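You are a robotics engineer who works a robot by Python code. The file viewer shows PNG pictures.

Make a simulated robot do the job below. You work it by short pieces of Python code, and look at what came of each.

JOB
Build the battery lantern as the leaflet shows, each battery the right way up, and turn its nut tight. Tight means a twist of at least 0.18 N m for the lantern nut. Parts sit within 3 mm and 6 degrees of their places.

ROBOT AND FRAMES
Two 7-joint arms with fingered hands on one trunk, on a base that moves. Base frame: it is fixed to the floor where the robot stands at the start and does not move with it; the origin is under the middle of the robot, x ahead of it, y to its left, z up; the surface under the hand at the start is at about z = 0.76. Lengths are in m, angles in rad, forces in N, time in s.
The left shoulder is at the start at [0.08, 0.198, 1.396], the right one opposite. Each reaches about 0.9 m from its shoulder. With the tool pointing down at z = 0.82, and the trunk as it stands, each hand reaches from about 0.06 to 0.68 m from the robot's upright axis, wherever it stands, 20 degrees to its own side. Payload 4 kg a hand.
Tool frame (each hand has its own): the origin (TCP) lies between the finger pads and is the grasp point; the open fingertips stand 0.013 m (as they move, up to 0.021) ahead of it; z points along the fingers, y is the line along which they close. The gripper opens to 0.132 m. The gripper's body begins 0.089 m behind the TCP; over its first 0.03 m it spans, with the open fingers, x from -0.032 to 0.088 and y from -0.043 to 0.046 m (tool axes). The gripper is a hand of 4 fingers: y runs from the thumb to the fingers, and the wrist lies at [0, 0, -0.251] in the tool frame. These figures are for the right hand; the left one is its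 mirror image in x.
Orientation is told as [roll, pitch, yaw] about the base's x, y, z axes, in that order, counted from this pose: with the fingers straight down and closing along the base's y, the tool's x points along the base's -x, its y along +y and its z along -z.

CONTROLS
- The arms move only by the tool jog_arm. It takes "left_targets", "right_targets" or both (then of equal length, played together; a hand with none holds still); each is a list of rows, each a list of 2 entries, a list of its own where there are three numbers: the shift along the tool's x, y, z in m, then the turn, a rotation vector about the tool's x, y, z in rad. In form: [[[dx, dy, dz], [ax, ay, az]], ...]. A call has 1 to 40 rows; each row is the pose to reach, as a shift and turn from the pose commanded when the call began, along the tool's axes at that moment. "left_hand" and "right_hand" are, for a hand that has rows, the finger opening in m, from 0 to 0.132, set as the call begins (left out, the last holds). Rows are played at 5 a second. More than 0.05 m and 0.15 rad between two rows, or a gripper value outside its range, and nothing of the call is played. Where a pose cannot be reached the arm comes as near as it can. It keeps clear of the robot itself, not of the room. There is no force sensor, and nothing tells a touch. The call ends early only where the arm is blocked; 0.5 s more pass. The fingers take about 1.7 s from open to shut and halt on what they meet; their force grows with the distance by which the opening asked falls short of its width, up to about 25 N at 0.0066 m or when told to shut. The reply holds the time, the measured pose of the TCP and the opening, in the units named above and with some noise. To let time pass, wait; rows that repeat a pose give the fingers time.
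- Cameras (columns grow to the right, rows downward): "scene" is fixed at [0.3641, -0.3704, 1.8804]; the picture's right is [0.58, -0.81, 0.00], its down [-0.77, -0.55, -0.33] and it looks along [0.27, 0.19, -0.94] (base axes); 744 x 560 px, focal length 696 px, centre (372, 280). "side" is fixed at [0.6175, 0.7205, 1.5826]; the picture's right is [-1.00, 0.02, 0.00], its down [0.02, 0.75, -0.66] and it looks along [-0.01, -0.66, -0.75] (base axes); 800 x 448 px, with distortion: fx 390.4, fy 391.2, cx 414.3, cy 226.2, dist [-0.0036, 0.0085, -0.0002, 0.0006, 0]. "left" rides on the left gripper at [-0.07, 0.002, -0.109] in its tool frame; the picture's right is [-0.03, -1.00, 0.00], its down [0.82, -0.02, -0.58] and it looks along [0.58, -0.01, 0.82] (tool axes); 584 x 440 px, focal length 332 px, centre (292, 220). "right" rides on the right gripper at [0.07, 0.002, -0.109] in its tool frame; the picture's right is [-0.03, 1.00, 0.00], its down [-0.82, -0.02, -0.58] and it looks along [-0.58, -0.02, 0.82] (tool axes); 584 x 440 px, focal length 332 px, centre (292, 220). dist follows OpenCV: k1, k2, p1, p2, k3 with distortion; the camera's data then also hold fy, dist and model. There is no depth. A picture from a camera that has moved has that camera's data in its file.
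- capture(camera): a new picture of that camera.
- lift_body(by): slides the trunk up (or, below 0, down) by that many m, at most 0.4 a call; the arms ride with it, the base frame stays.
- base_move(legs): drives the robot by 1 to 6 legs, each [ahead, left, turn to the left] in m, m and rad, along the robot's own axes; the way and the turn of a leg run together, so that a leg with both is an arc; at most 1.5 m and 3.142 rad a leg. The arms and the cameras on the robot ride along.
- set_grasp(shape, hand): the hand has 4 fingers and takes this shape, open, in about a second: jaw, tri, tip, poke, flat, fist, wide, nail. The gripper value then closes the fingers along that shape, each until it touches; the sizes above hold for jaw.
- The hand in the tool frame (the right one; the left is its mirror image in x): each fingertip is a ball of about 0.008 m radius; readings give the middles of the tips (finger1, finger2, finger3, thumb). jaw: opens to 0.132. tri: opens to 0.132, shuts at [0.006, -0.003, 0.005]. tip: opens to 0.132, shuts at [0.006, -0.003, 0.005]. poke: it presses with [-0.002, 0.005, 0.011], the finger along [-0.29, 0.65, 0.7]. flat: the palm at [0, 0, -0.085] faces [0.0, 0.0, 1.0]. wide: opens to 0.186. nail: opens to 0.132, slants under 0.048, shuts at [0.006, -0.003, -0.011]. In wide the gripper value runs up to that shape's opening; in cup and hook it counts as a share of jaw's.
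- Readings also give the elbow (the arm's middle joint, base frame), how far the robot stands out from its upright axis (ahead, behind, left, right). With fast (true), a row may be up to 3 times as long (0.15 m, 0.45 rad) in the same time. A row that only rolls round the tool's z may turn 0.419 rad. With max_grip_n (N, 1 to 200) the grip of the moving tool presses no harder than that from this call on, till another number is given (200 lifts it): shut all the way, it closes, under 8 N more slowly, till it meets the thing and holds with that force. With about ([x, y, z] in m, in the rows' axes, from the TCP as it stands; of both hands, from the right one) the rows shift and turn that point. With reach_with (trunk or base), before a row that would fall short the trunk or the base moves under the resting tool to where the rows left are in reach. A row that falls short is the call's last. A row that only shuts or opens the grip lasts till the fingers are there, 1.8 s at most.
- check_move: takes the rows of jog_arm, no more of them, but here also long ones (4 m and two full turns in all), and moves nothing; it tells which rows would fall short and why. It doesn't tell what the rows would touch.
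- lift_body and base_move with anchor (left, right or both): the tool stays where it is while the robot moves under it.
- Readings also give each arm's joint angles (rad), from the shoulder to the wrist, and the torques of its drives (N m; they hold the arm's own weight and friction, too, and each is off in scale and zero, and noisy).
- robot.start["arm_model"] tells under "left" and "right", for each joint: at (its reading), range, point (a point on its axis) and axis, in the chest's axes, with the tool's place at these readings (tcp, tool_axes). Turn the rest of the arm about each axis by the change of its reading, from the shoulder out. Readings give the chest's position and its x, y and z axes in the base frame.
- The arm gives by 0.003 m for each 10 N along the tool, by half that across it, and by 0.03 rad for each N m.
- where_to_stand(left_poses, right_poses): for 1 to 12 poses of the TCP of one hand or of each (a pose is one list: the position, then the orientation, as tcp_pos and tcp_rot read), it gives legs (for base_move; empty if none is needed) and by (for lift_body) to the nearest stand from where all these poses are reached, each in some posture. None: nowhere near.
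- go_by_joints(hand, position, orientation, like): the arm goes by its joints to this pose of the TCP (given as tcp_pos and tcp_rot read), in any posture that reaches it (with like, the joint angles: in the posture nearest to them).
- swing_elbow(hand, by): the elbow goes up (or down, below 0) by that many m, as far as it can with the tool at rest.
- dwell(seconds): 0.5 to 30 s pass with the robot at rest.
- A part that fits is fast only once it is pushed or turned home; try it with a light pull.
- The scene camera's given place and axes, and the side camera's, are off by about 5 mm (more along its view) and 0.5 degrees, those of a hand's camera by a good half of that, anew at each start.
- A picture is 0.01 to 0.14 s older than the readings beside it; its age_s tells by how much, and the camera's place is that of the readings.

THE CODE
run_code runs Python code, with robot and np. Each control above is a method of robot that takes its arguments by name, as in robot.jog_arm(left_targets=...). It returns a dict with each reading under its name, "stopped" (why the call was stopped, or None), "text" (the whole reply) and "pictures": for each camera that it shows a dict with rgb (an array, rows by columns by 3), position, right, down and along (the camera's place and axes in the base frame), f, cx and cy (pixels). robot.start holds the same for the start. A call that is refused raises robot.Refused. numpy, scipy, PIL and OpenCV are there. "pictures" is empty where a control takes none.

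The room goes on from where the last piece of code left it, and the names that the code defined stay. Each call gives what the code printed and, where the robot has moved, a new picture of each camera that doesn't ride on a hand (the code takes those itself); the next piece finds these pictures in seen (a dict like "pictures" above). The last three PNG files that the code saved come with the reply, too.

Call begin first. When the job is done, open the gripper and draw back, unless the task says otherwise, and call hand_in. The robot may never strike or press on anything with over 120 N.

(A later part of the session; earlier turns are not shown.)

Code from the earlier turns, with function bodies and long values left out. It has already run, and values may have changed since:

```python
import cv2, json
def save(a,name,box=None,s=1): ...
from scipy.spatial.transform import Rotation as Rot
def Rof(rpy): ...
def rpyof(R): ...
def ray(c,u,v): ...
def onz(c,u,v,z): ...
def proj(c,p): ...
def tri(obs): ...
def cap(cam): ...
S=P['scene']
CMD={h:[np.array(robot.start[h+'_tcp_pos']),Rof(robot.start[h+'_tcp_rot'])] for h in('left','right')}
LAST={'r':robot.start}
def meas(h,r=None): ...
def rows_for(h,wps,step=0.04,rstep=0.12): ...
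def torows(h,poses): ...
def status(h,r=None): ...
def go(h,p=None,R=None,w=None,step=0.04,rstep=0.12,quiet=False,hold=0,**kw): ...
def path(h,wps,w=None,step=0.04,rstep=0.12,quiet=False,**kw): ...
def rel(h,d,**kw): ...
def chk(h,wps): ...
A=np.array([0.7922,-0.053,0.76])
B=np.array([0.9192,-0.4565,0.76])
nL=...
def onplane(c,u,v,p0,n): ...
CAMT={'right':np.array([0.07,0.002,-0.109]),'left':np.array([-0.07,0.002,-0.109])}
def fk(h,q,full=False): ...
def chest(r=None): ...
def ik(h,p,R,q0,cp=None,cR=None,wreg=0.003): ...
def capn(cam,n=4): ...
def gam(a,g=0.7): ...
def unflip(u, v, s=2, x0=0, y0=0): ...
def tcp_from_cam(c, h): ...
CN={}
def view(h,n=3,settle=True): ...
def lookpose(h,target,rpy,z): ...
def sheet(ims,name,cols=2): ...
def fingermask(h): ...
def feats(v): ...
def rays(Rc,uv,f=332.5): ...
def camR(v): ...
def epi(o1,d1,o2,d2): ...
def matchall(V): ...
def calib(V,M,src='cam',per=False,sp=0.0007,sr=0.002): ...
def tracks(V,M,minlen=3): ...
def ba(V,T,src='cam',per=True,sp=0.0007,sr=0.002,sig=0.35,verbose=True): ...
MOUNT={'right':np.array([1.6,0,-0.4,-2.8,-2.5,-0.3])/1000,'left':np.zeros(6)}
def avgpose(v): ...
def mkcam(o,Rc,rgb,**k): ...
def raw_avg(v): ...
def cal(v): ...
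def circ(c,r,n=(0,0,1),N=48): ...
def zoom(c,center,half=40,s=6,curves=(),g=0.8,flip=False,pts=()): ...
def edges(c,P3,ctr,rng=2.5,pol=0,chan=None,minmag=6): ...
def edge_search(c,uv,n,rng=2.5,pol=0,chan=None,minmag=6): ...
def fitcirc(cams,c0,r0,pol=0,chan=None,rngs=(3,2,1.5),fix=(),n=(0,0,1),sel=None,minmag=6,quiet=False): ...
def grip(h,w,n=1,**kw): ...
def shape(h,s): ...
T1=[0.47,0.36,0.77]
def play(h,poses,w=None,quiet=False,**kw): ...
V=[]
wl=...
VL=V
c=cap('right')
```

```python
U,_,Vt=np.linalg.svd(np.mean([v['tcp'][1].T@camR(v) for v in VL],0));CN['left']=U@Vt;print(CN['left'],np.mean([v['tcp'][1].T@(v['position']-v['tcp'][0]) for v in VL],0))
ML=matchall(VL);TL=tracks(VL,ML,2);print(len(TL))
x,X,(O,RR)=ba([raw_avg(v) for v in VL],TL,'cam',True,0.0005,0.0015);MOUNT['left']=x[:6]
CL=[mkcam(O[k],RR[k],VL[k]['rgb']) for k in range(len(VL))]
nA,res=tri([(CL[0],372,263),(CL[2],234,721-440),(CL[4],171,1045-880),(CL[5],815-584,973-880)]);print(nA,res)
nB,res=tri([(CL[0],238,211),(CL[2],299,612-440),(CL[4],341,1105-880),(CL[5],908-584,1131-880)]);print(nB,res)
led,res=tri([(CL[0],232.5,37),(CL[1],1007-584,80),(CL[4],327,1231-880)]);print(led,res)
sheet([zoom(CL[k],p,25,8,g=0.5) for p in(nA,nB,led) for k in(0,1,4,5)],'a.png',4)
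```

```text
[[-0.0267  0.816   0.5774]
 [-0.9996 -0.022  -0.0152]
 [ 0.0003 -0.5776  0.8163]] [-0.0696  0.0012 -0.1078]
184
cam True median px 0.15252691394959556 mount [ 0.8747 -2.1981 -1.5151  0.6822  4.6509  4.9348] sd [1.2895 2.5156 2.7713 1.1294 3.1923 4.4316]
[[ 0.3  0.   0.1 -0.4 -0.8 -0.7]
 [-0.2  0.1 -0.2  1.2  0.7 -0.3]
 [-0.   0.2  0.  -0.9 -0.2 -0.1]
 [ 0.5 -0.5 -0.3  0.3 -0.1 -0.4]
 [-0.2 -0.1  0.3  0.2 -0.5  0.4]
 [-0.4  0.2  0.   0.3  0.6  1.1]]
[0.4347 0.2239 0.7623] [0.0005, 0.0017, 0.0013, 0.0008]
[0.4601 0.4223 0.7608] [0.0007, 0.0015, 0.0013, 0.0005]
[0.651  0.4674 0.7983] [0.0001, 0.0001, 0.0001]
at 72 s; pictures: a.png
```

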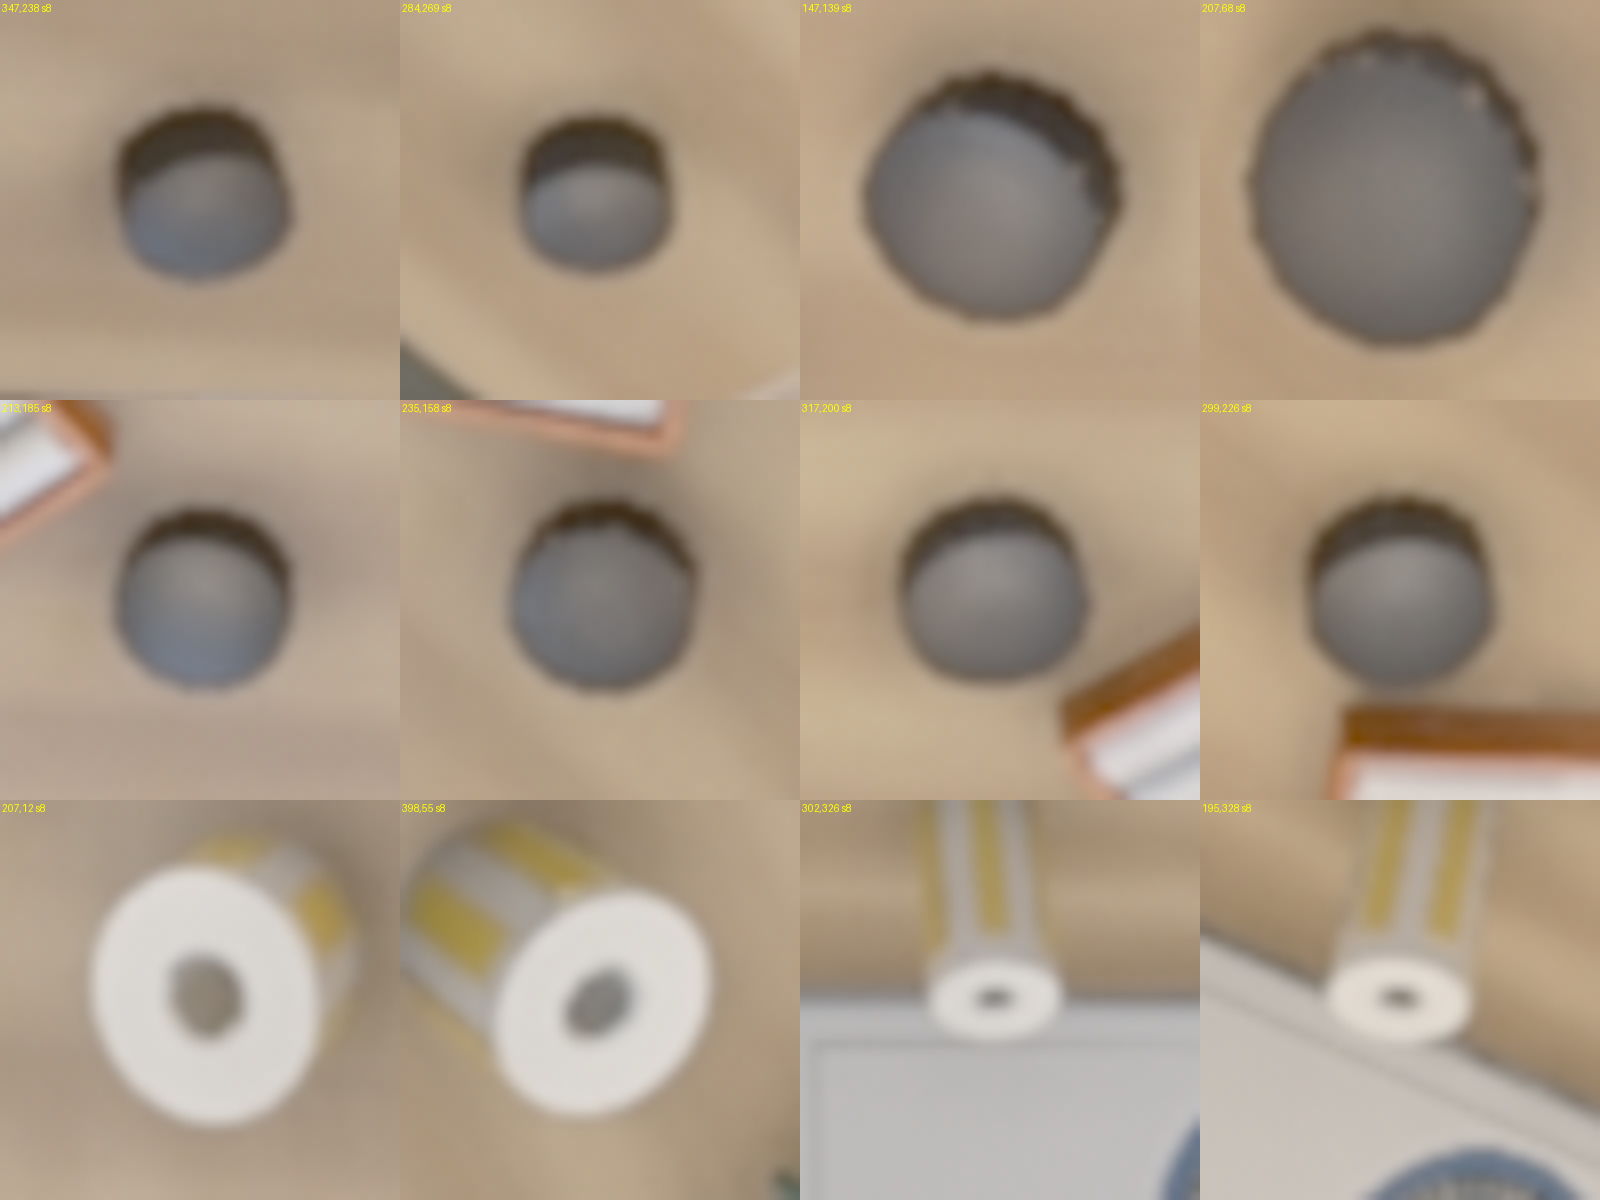

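```python
go('left',[0.38,0.28,0.98],Rof([0,0,3.44]))
CMD['left']=[(CMD['left'][0]+meas('left')[0])/2,CMD['left'][1]]
def Rt(yaw,tilt=0,h='right'):
    # yaw as read; tilt>0: the wrist leans toward the camera's side
    s=1 if h=='right' else -1
    return Rof([0,0,yaw])@Rot.from_rotvec([0,-s*tilt,0]).as_matrix()
print(Rt(0,0.3)[:,2],Rt(0,0.3,'left')[:,2])
R=Rt(3.44+0.15,0.4,'left')
r=chk('left',[([0.50,0.55,1.05],R)])
if 'every row' in r['text']:
    go('left',[0.50,0.55,1.05],R);c=view('left');save(gam(c['rgb'],0.7)[::-1,::-1],'a.png',s=2.4)
```

```text
left t 73.1 pos [0.3776 0.2793 0.9794] rot [-0.001 -0.005 -2.838] w 0.1319 err mm [-2.4 -0.7 -0.6] rerr [-0.001  0.005  0.005] stop None
[ 0.2955  0.     -0.9553] [-0.2955  0.     -0.9553]
every row is in reach
left fingertips at the last pose, as now bent (base frame): [[0.52, 0.476, 1.039], [0.549, 0.49, 1.053], [0.485, 0.623, 1.053], [0.455, 0.609, 1.039]]
left t 75.8 pos [0.4982 0.5461 1.0518] rot [ 0.002  0.398 -2.692] w 0.1319 err mm [-1.8 -3.9  1.8] rerr [-0.003  0.001  0.   ] stop None
at 76 s; pictures: scene, side, a.png
```

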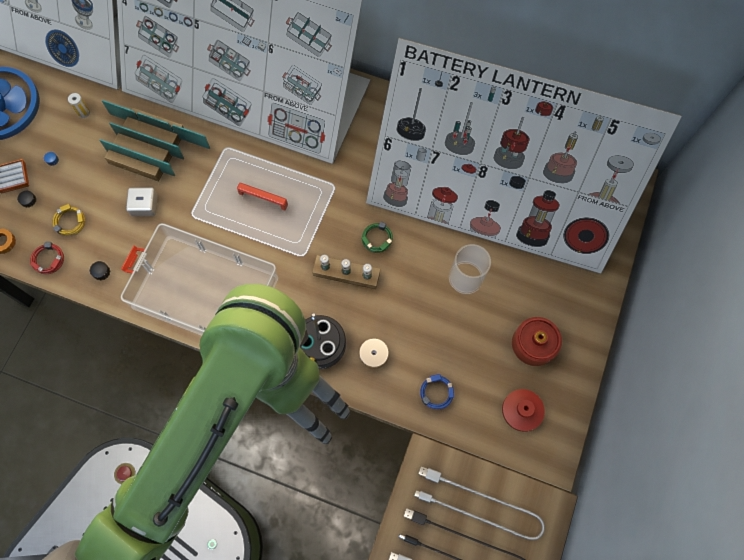

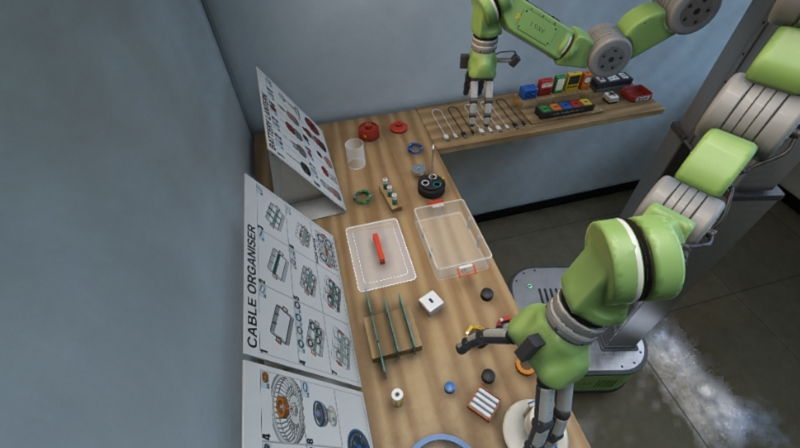

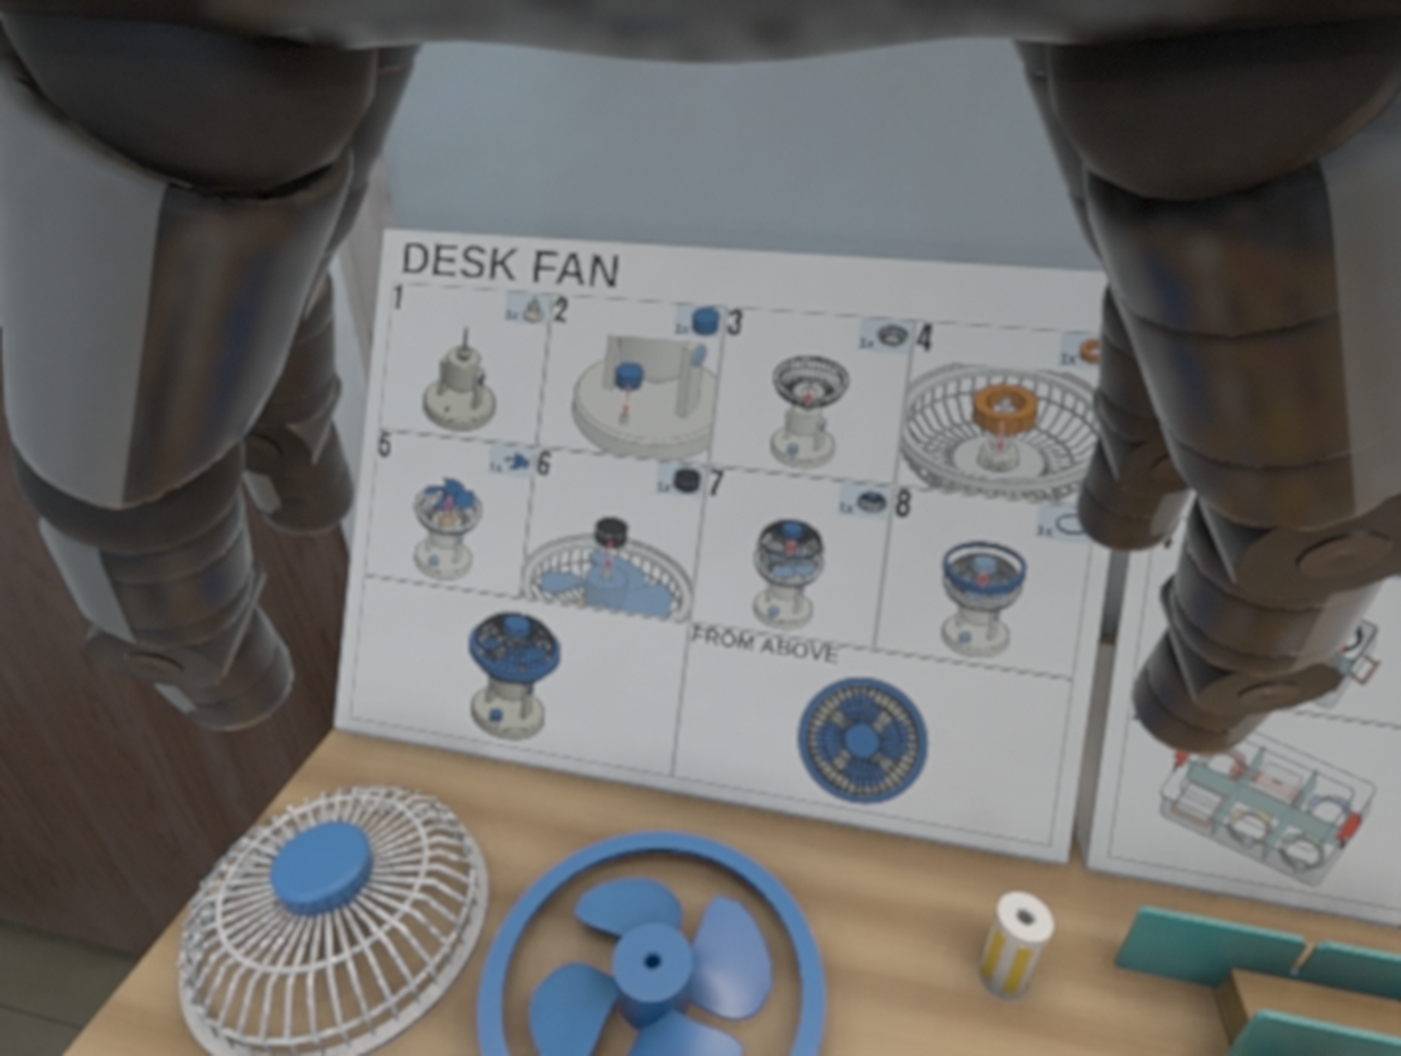

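```python
fanleaf=c
go('left',[0.45,0.40,1.0],Rt(3.44,0,'left'),quiet=True)
NV={}
for n,p in(('B',nB),('A',nA)):
    NV[n]=[]
    for yaw,tl,z in[(3.44,0,0.86),(2.4,0,0.86),(2.9,0.3,0.85)]:
        R=Rt(yaw,tl,'left');al=R@CN['left'][:,2];off=R@CAMT['left'];s=(0.765-(z+off[2]))/al[2]
        tp=np.r_[p[:2],0.765]-al*s-off
        print(n,tp,[ (tp+R@np.array([a,b,0.005])).round(3).tolist() for a in(-.018,.018) for b in(-.074,.074)])
        NV[n].append((tp,R))
print(tri([(CL[2],262,516-440),(CL[3],1043-584,590-440)]),onz(CL[2],270,487-440,0.77))
```

```text
B [0.39   0.3988 0.86  ] [[0.351, 0.464, 0.855], [0.395, 0.323, 0.855], [0.385, 0.475, 0.855], [0.429, 0.333, 0.855]]
B [0.4044 0.4708 0.86  ] [[0.441, 0.538, 0.855], [0.341, 0.428, 0.855], [0.468, 0.513, 0.855], [0.368, 0.404, 0.855]]
B [0.3435 0.4487 0.85  ] [[0.346, 0.524, 0.84], [0.311, 0.381, 0.84], [0.379, 0.516, 0.851], [0.344, 0.372, 0.851]]
A [0.3646 0.2005 0.86  ] [[0.326, 0.266, 0.855], [0.369, 0.124, 0.855], [0.36, 0.276, 0.855], [0.404, 0.135, 0.855]]
A [0.379  0.2724 0.86  ] [[0.416, 0.339, 0.855], [0.316, 0.23, 0.855], [0.442, 0.315, 0.855], [0.342, 0.206, 0.855]]
A [0.3181 0.2504 0.85  ] [[0.321, 0.326, 0.84], [0.285, 0.182, 0.84], [0.354, 0.318, 0.851], [0.319, 0.174, 0.851]]
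(array([0.3879, 0.5343, 0.8787]), [0.0015, 0.0015]) [0.3867 0.5373 0.77  ]
at 78 s; pictures: scene, side
```

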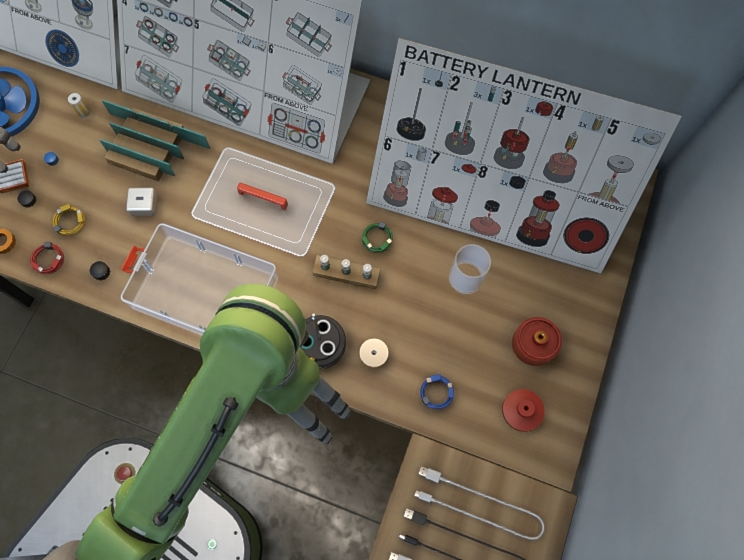

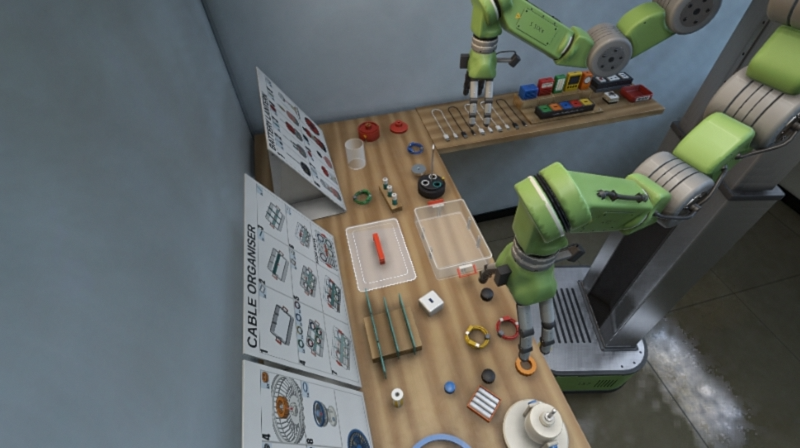

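```python
def lookat(h,p,yaw,tl,z):
    R=Rt(yaw,tl,h);al=R@CN[h][:,2];off=R@CAMT[h];s=(p[2]-(z+off[2]))/al[2]
    return np.array(p)-al*s-off,R
NV={'A':[],'B':[]}
seq=[('B',4.0,0,0.86),('B',4.9,0,0.86),('B',4.5,0.35,0.85),('A',4.3,0,0.86),('A',3.3,0,0.86),('A',3.8,0.3,0.85)]
wl=[lookat('left',np.r_[(nA if n=='A' else nB)[:2],0.765],*a) for n,*a in seq]
for w in wl:print(w[0])
wl0=(wl[0][0]+[0,0,0.1],wl[0][1])
r=chk('left',[wl0]+wl)
if 'every row' in r['text']:
    go('left',*wl0)
    for s_,w in zip(seq,wl):
        go('left',*w);NV[s_[0]].append(cal(view('left',5)))
    sheet([zoom(c,p,40,6.5,g=0.5) for n,p in(('A',nA),('B',nB)) for c in NV[n]],'a.png',3)
```

```text
[0.4132 0.3652 0.86  ]
[0.4756 0.35   0.86  ]
[0.4345 0.2923 0.85  ]
[0.4067 0.1555 0.86  ]
[0.362  0.2105 0.86  ]
[0.3414 0.149  0.85  ]
every row is in reach
left fingertips at the last pose, as now bent (base frame): [[0.376, 0.079, 0.84], [0.403, 0.101, 0.851], [0.312, 0.217, 0.851], [0.285, 0.196, 0.841]]
left t 79.7 pos [0.4144 0.3633 0.96  ] rot [-0.003  0.005 -2.274] w 0.1319 err mm [ 1.2 -1.9  0. ] rerr [ 0.006 -0.001  0.009] stop None
left t 80.7 pos [0.414  0.3632 0.8597] rot [-0.003  0.    -2.278] w 0.1319 err mm [ 0.8 -2.  -0.3] rerr [0.002 0.002 0.005] stop None
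left t 83.2 pos [0.4753 0.3506 0.8602] rot [-0.005  0.006 -1.382] w 0.1319 err mm [-0.3  0.6  0.2] rerr [0.005 0.006 0.001] stop None
left t 85.2 pos [0.4342 0.2909 0.8509] rot [ 0.003  0.35  -1.778] w 0.1319 err mm [-0.3 -1.4  0.9] rerr [-0.001 -0.003  0.004] stop None
left t 87.0 pos [0.4086 0.1536 0.8596] rot [-0.004 -0.001 -1.975] w 0.1319 err mm [ 1.9 -1.9 -0.4] rerr [0.001 0.004 0.008] stop None
left t 89.6 pos [0.3627 0.2091 0.8606] rot [ 0.    -0.003 -2.984] w 0.1319 err mm [ 0.7 -1.4  0.6] rerr [-0.     0.003 -0.001] stop None
left t 91.5 pos [0.3435 0.1476 0.8525] rot [-0.005  0.303 -2.482] w 0.1319 err mm [ 2.1 -1.4  2.5] rerr [0.006 0.001 0.003] stop None
at 92 s; pictures: scene, side, a.png
```

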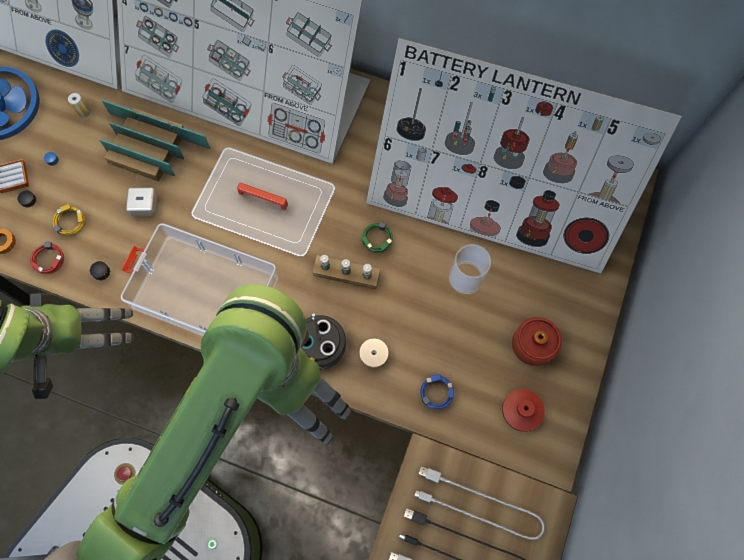

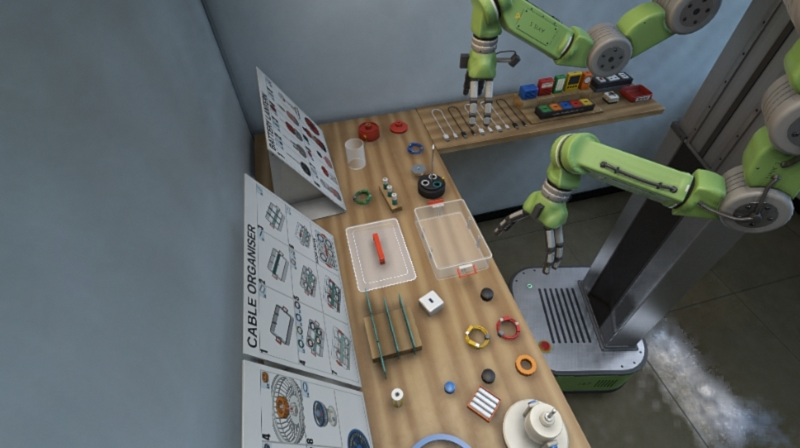

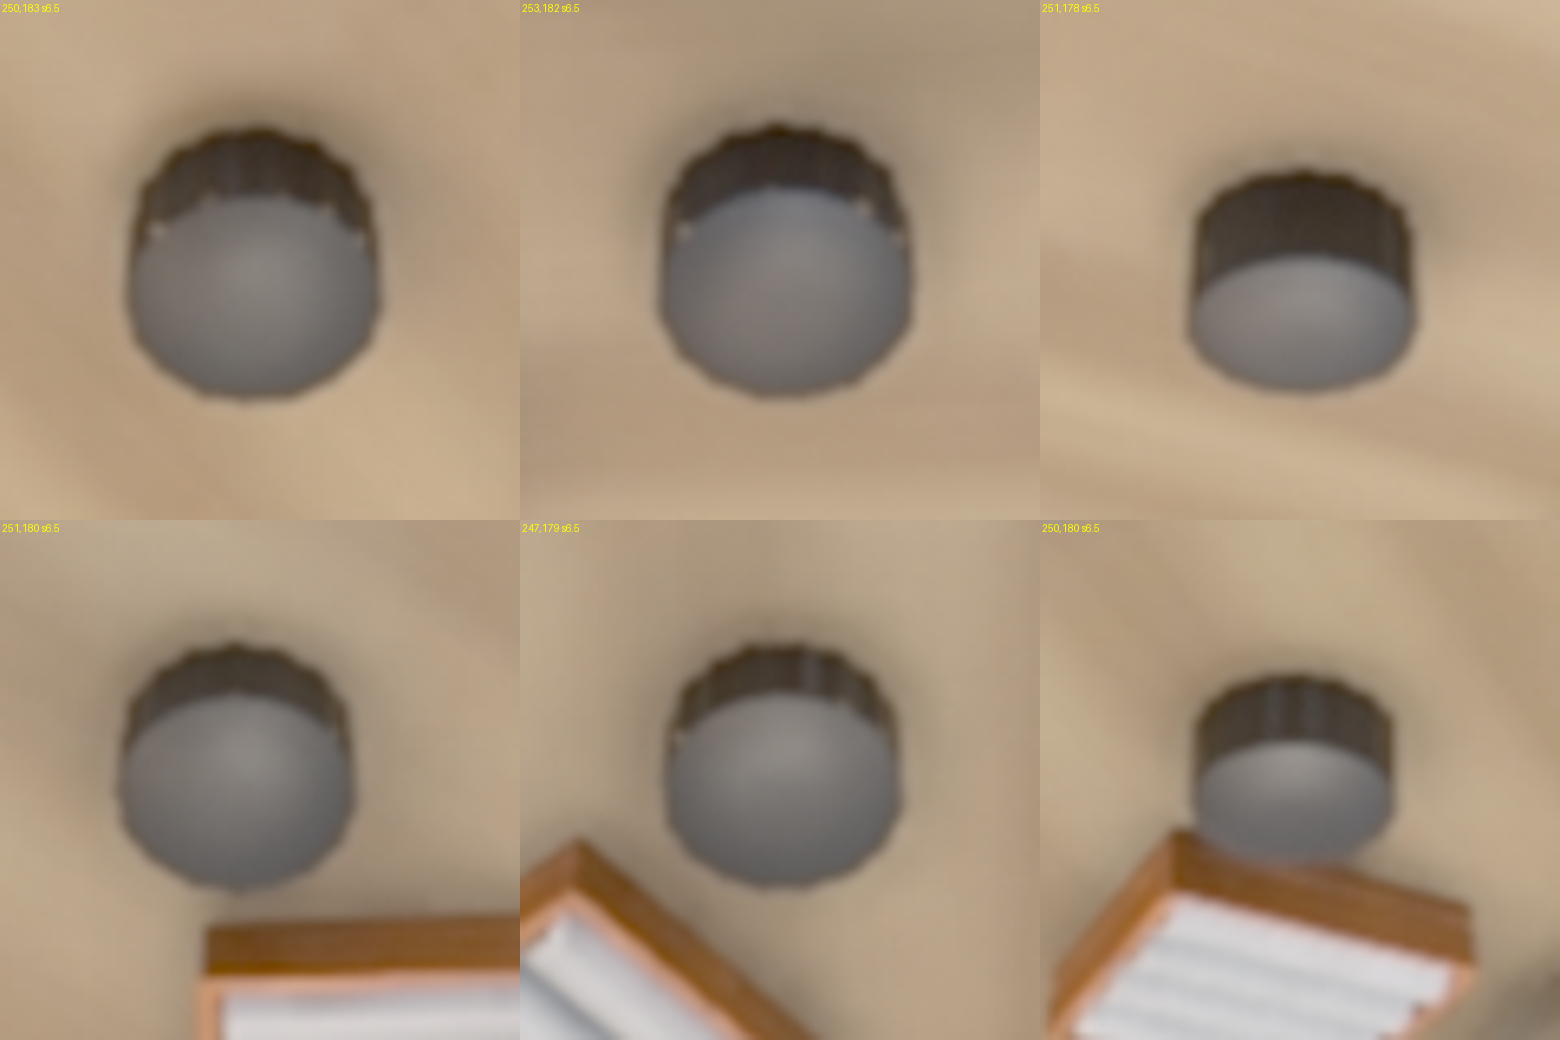

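```python
VL=[v for v in V if v['h']=='left']
ML=matchall(VL);TL=tracks(VL,ML,2);print(len(VL),len(TL))
x,X,(O,RR)=ba([raw_avg(v) for v in VL],TL,'cam',True,0.0005,0.0015);MOUNT['left']=x[:6]
CL=[mkcam(O[k],RR[k],VL[k]['rgb']) for k in range(len(VL))]
def near(c,P3,ctr): # half facing the camera
    d=c['position']-ctr;return (P3-ctr)[:,:2]@d[:2]/np.linalg.norm(d[:2])>0.002
def far(c,P3,ctr):
    d=c['position']-ctr;return (P3-ctr)[:,:2]@d[:2]/np.linalg.norm(d[:2])<-0.002
NF={}
for n,p,cs in(('A',nA,CL[10:13]),('B',nB,CL[7:10])):
    t=fitcirc(cs,np.r_[p[:2],0.770],0.0135,0,rngs=(4,3,2,1.5),minmag=3)
    b=fitcirc(cs,np.r_[t[:2],0.755],t[3],1,rngs=(4,3,2),fix=(0,1,3),sel=near);NF[n]=(t,b)
sheet([zoom(c,NF[n][0][:3],40,6.5,[circ(x[:3],x[3]) for x in NF[n]],g=0.5) for n,cs in(('A',CL[10:13]),('B',CL[7:10])) for c in cs],'a.png',3)
```

```text
13 431
cam True median px 0.1902130424856059 mount [ 1.0261  0.3174 -0.0095 -0.785   4.7197  1.373 ] sd [0.3931 0.7917 0.937  0.7817 1.1408 1.2651]
[[ 0.2  0.1  0.1 -0.9 -0.7 -1. ]
 [-0.2 -0.1 -0.1  1.2  0.7 -0.7]
 [-0.2  0.1  0.1 -1.1 -1.  -0.6]
 [ 0.4 -0.4 -0.3  0.3 -0.3 -0.2]
 [ 0.1 -0.4  0.3  0.2 -0.5  1.1]
 [-0.1  0.1  0.2 -0.2  1.  -0.3]
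 [ 0.2  0.1 -0.2  0.7  0.5 -0.8]
 [-0.7  0.5  0.1 -0.4 -0.1  0.7]
 [ 0.3 -0.4 -0.3  0.6 -0.6  0.6]
 [ 0.2  0.2  0.2  1.  -0.8 -0.5]
 [ 0.1  0.2  0.3  0.7  0.8  0.4]
 [ 0.2  0.1  0.2  0.1  0.1  0.4]
 [-0.4 -0.2 -0.6 -2.1  0.4  0.4]]
circle [435.81 225.2  774.1   14.53] n 135 med 0.21
circle [435.81 225.2  760.01  14.53] n 66 med 0.19
circle [460.51 420.46 770.81  13.63] n 132 med 0.19
circle [460.51 420.46 759.52  13.63] n 66 med 0.2
at 92 s; pictures: a.png
```

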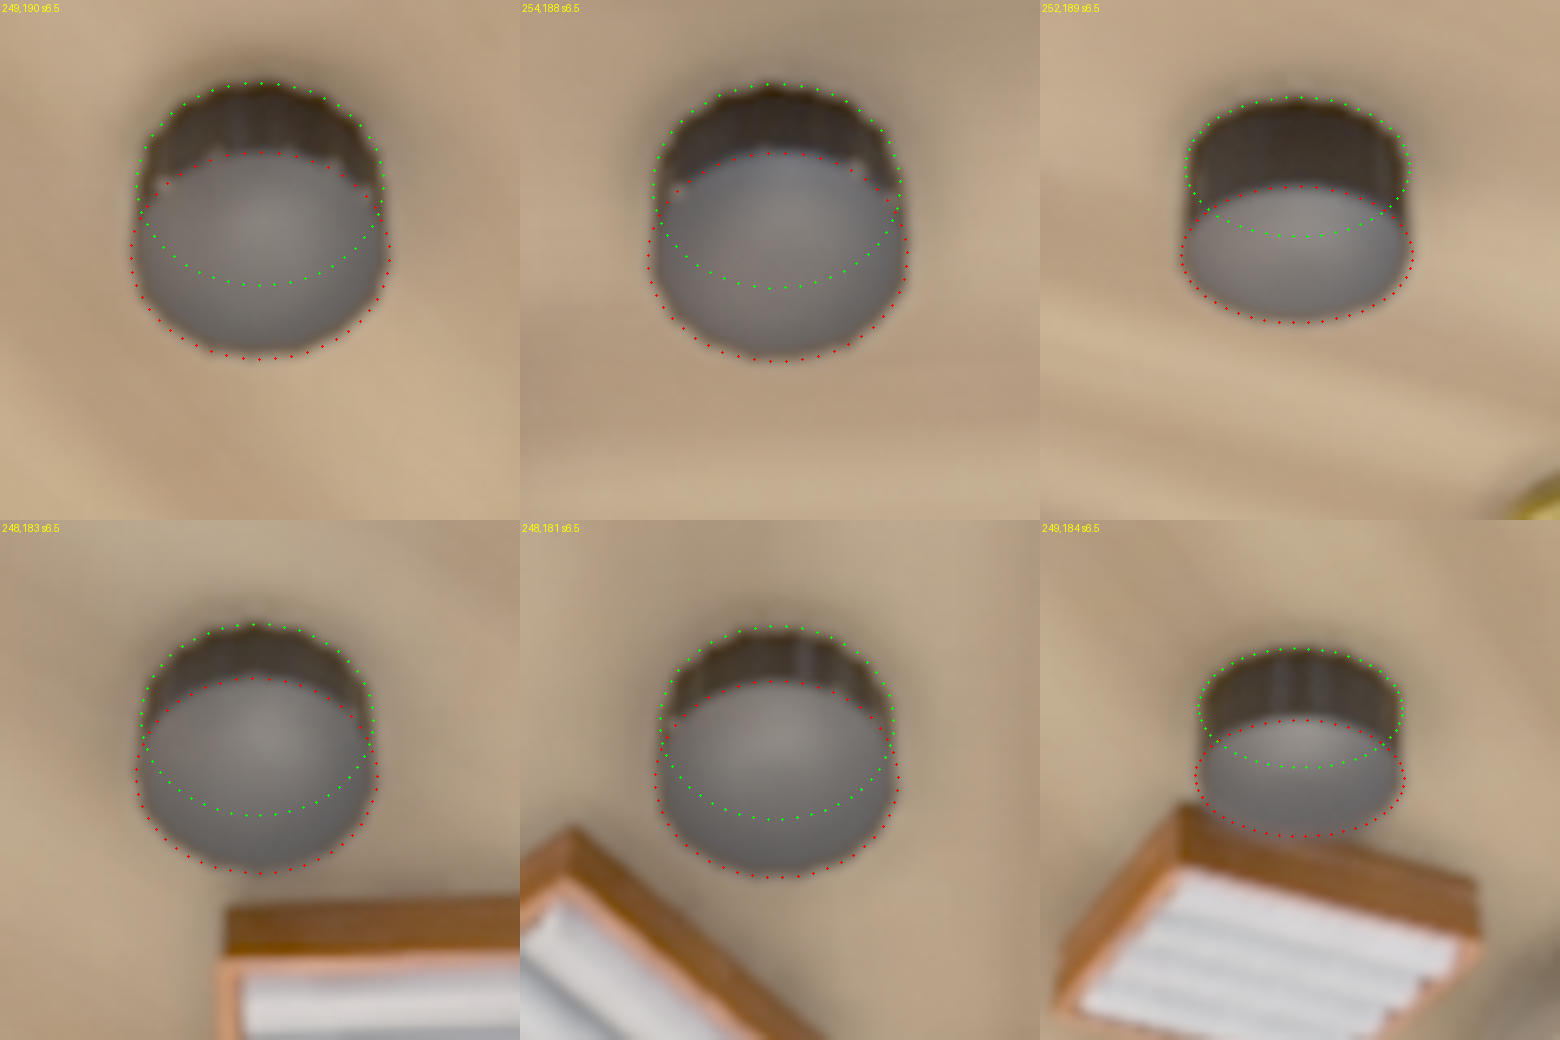

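```python
go('left',[0.38,0.25,1.03],Rt(3.14,0,'left'))
def rigid(fn,**kw):
    b={h:meas(h) for h in CMD}
    r=fn(**kw);LAST['r']=r
    r=robot.dwell(seconds=0.5);LAST['r']=r
    print([l for l in r['text'].split('\n') if not l.startswith(('left_','right_'))],r['stopped'])
    return r
def sync(h):
    r=robot.dwell(seconds=0.5);LAST['r']=r
    c=cal(view(h,1,False));V.pop();CMD[h]=[c['tcp'][0].copy(),c['tcp'][1].copy()];status(h)
r=robot.base_move(legs=[[0.10,-0.08,0]]);LAST['r']=r;print(r['text'])
sync('left');sync('right')
```

```text
left t 93.9 pos [0.3806 0.2476 1.0274] rot [ 0.001  0.003 -3.134] w 0.1319 err mm [ 0.6 -2.4 -2.6] rerr [-0.001 -0.003  0.009] stop None
t: 95.8
left_tcp_pos: [0.4824, 0.1674, 1.0289]
left_tcp_rot: [-0.005, -0.002, -3.133]
left_width: 0.1319
left_shape: jaw
left_fingertips: [[-0.0178, 0.0742, 0.0053], [0.0178, 0.0738, 0.0047], [0.0182, -0.0742, 0.0052], [-0.0179, -0.0744, 0.0053]]
left_joint angles: [0.164, -0.681, 1.267, 1.48, 1.824, 2.88, 0.098]
left_joint torques: [0.16, 3.53, 9.5, 5.23, -0.01, -0.05, -0.09]
left_elbow: [0.1968, 0.1198, 1.1699]
right_tcp_pos: [0.5401, -0.2809, 1.0191]
right_tcp_rot: [0.0, 0.001, -0.004]
right_width: 0.1319
right_shape: jaw
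right_fingertips: [[0.0174, 0.0737, 0.0051], [-0.0182, 0.0749, 0.0045], [-0.0178, -0.0747, 0.0045], [0.0184, -0.0736, 0.0049]]
right_joint angles: [0.003, -0.424, 1.155, 1.318, 1.904, 2.796, 0.337]
right_joint torques: [1.5, 5.43, 9.28, 8.84, -0.22, 0.12, -0.1]
right_elbow: [0.2499, -0.2778, 1.1622]
trunk travel left (down, up): [-0.827, 0.013]
robot x, y, heading: [0.101, -0.0798, 0.001]
stands out: [0.498, 0.275, 0.33, 0.284]
chest position: [0.1037, -0.0812, 1.4175]
chest axes: [[1.0, -0.0001, -0.0032], [0.0001, 1.0, 0.0014], [0.0032, -0.0014, 1.0]]
left t 96.3 pos [0.4801 0.17   1.0279] rot [-0.003  0.    -3.133] w 0.1319 err mm [-0.6  0.4  0.4] rerr [-0.    -0.001  0.001] stop None
right t 96.8 pos [ 0.5379 -0.2777  1.0194] rot [-0.001 -0.004 -0.006] w 0.1319 err mm [-0.2 -0.  -0.3] rerr [ 0.001 -0.    -0.001] stop None
at 97 s; pictures: scene, side
```

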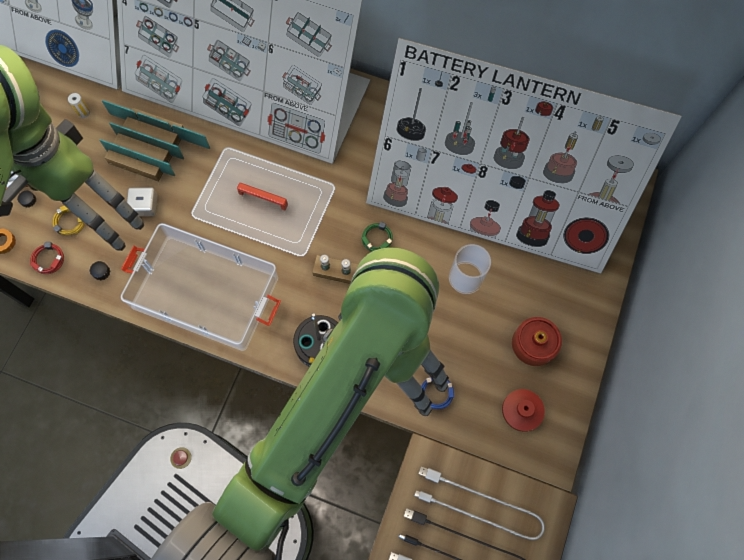

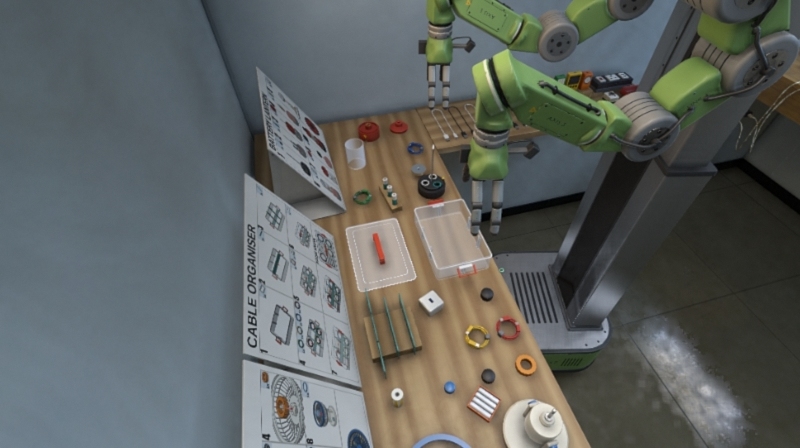

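```python
p8=onplane(S,525,215,A,nL);print(p8)
tp=np.array([0.83,-0.315,0.92]);R=Rt(0.15,0.30)
print((tp-A)@nL,[round(float((tp+R@np.array([a,b,0.013])-A)@nL),3) for a in(-.018,.018) for b in(-.074,.074)],[ (tp+R@np.array([a,b,0.013])).round(3).tolist() for a in(-.018,.018) for b in(-.074,.074)])
ws=[([0.72,-0.31,1.0],Rt(0.1,0.2)),([0.81,-0.315,0.96],R),(tp,R)]
r=chk('right',ws)
if 'every row' in r['text']:
    path('right',ws);LF=cal(view('right',8));save(gam(LF['rgb'],0.7)[::-1,::-1],'a.png',s=2.4)
```

```text
[ 0.9042 -0.297   0.821 ]
0.11449538326086475 [0.103, 0.083, 0.127, 0.107] [[0.862, -0.385, 0.913], [0.84, -0.239, 0.913], [0.828, -0.39, 0.902], [0.806, -0.244, 0.902]]
every row is in reach
right fingertips at the last pose, as now bent (base frame): [[0.805, -0.244, 0.909], [0.839, -0.239, 0.92], [0.861, -0.385, 0.92], [0.827, -0.39, 0.909]]
right t 99.4 pos [ 0.8313 -0.3147  0.9199] rot [-0.002 -0.294  0.149] w 0.1319 err mm [ 1.3  0.3 -0.1] rerr [-0.003  0.006 -0.002] stop None
at 100 s; pictures: scene, side, a.png
```

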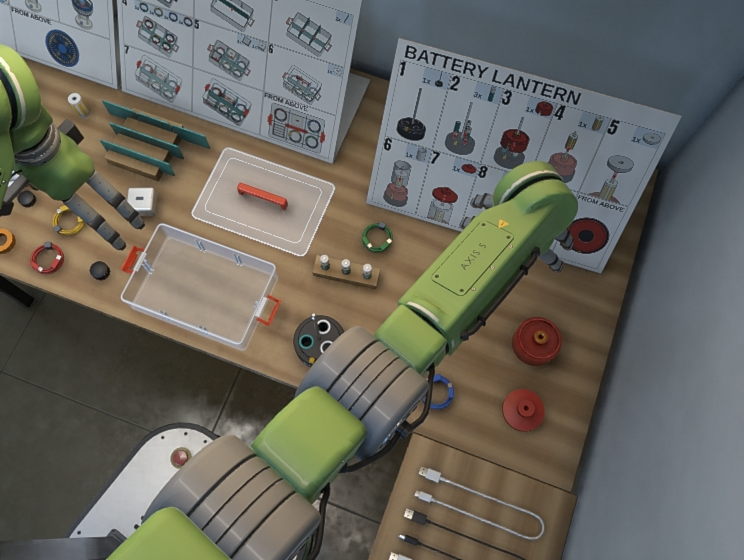

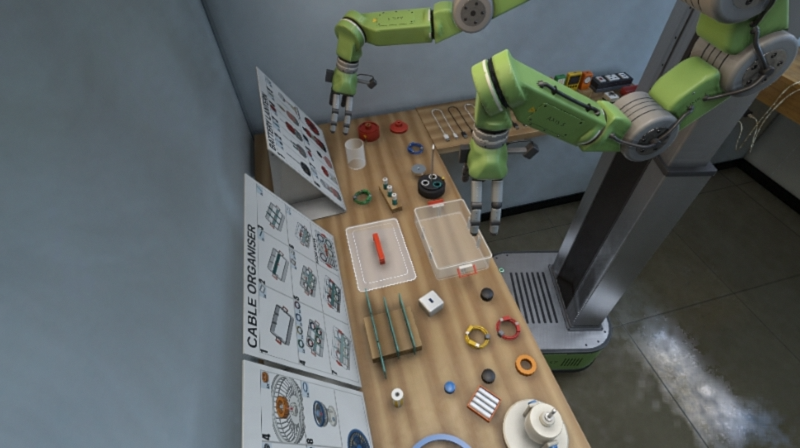

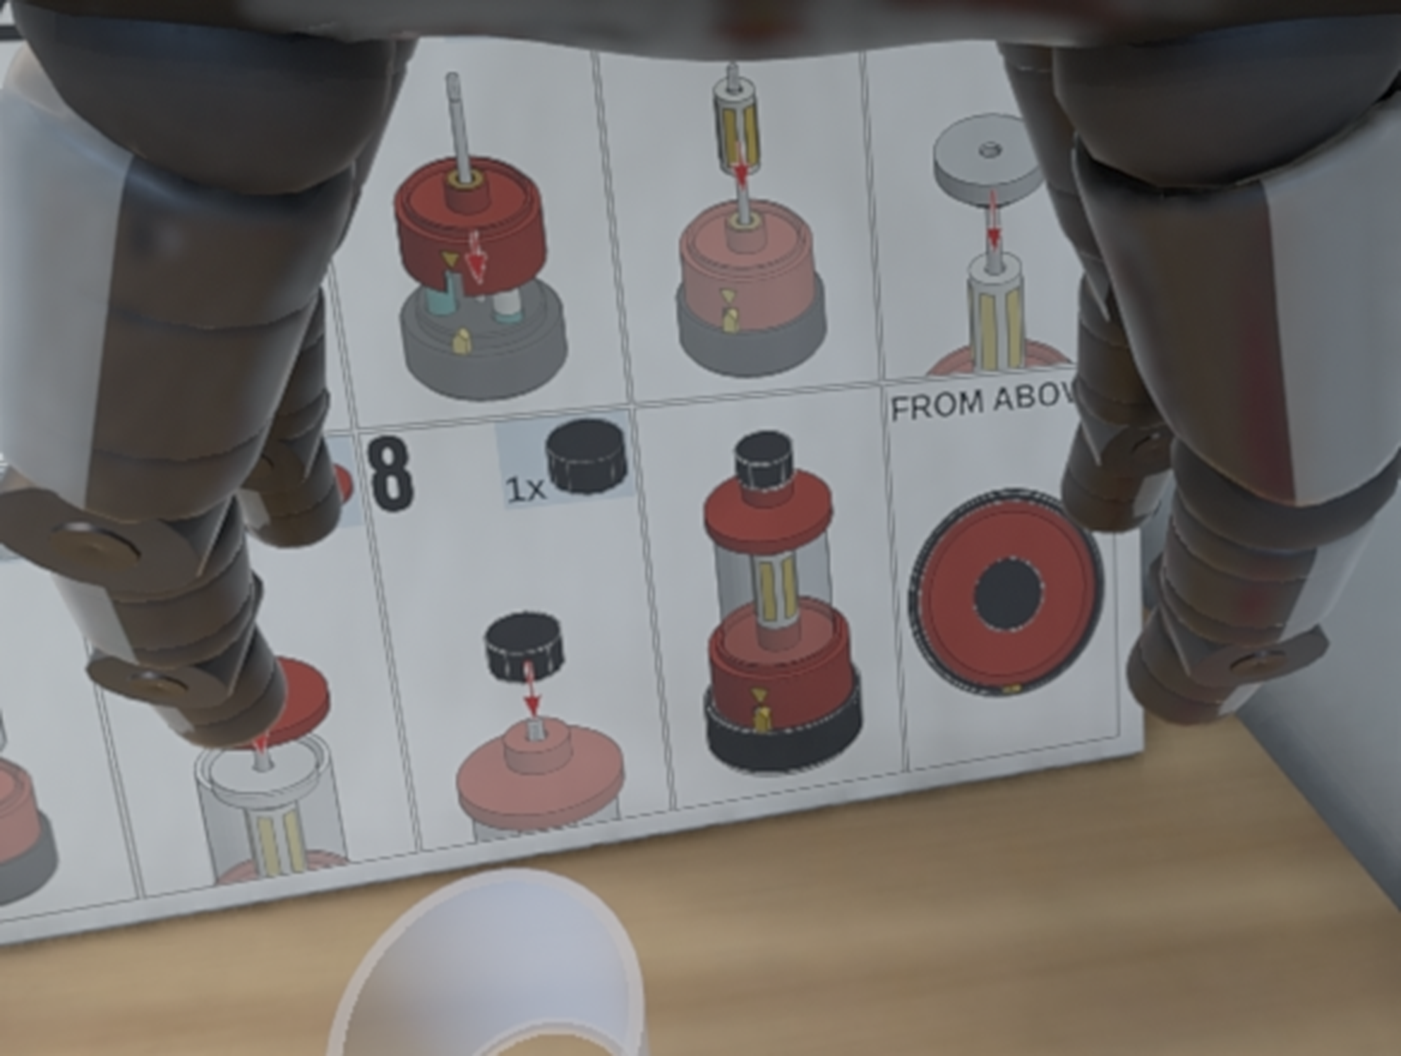

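```python
ex=(B-A)/np.linalg.norm(B-A);ey=np.cross(nL,ex);ey*=np.sign(ey[2])
def rect(c,p0,ex,ey,wx,wy,res=0.0002):
    a,b=np.meshgrid(np.arange(-wx,wx,res),np.arange(wy,-wy,-res));Pq=p0+a[...,None]*ex+b[...,None]*ey
    uv=proj(c,Pq);return cv2.remap(c['rgb'].astype(np.float32),(uv[...,0]-.5).astype(np.float32),(uv[...,1]-.5).astype(np.float32),cv2.INTER_CUBIC)
save(gam(rect(LF,p8+ex*0.03+ey*0.01,ex,ey,0.14,0.08),0.7),'a.png')
go('right',[0.78,-0.32,0.97],Rt(0.1,0.15),quiet=True)
HV=[]
Th=[0.72,-0.42,0.78]
wl=[lookat('right',Th,*a) for a in[(0.0,0.0,0.93),(-0.8,0.0,0.93),(-1.3,0.25,0.93)]]+[lookat('right',[0.76,-0.34,0.79],*a) for a in[(0.3,0.0,0.95),(1.0,0.0,0.95)]]
for w in wl:print(w[0])
r=chk('right',wl)
if 'every row' in r['text']:
    for w in wl: go('right',*w);HV.append(view('right'))
    sheet([v['rgb'] for v in HV],'b.png',3)
```

```text
[ 0.6073 -0.4173  0.93  ]
[ 0.6434 -0.3372  0.93  ]
[ 0.674  -0.2412  0.93  ]
[ 0.6447 -0.3726  0.95  ]
[ 0.6928 -0.4392  0.95  ]
every row is in reach
right fingertips at the last pose, as now bent (base frame): [[0.622, -0.414, 0.944], [0.642, -0.384, 0.944], [0.766, -0.464, 0.944], [0.747, -0.494, 0.944]]
right t 103.1 pos [ 0.6066 -0.4171  0.929 ] rot [-0.001 -0.003  0.002] w 0.1319 err mm [-0.7  0.2 -1. ] rerr [-0.001 -0.003  0.002] stop None
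right t 105.5 pos [ 0.6445 -0.3356  0.931 ] rot [-0.002  0.    -0.805] w 0.1319 err mm [1.1 1.6 1. ] rerr [-0.001  0.001 -0.005] stop None
right t 108.0 pos [ 0.6745 -0.2431  0.9313] rot [-0.002 -0.246 -1.298] w 0.1319 err mm [ 0.5 -1.9  1.3] rerr [0.003 0.003 0.002] stop None
right t 112.1 pos [ 0.6458 -0.3722  0.9501] rot [ 0.003 -0.002  0.299] w 0.1319 err mm [1.1 0.4 0.1] rerr [ 0.003 -0.001 -0.001] stop None
right t 114.3 pos [ 0.6941 -0.4387  0.9497] rot [0.006 0.001 0.997] w 0.1319 err mm [ 1.3  0.5 -0.3] rerr [ 0.002  0.006 -0.003] stop None
at 115 s; pictures: scene, side, a.png, b.png
```

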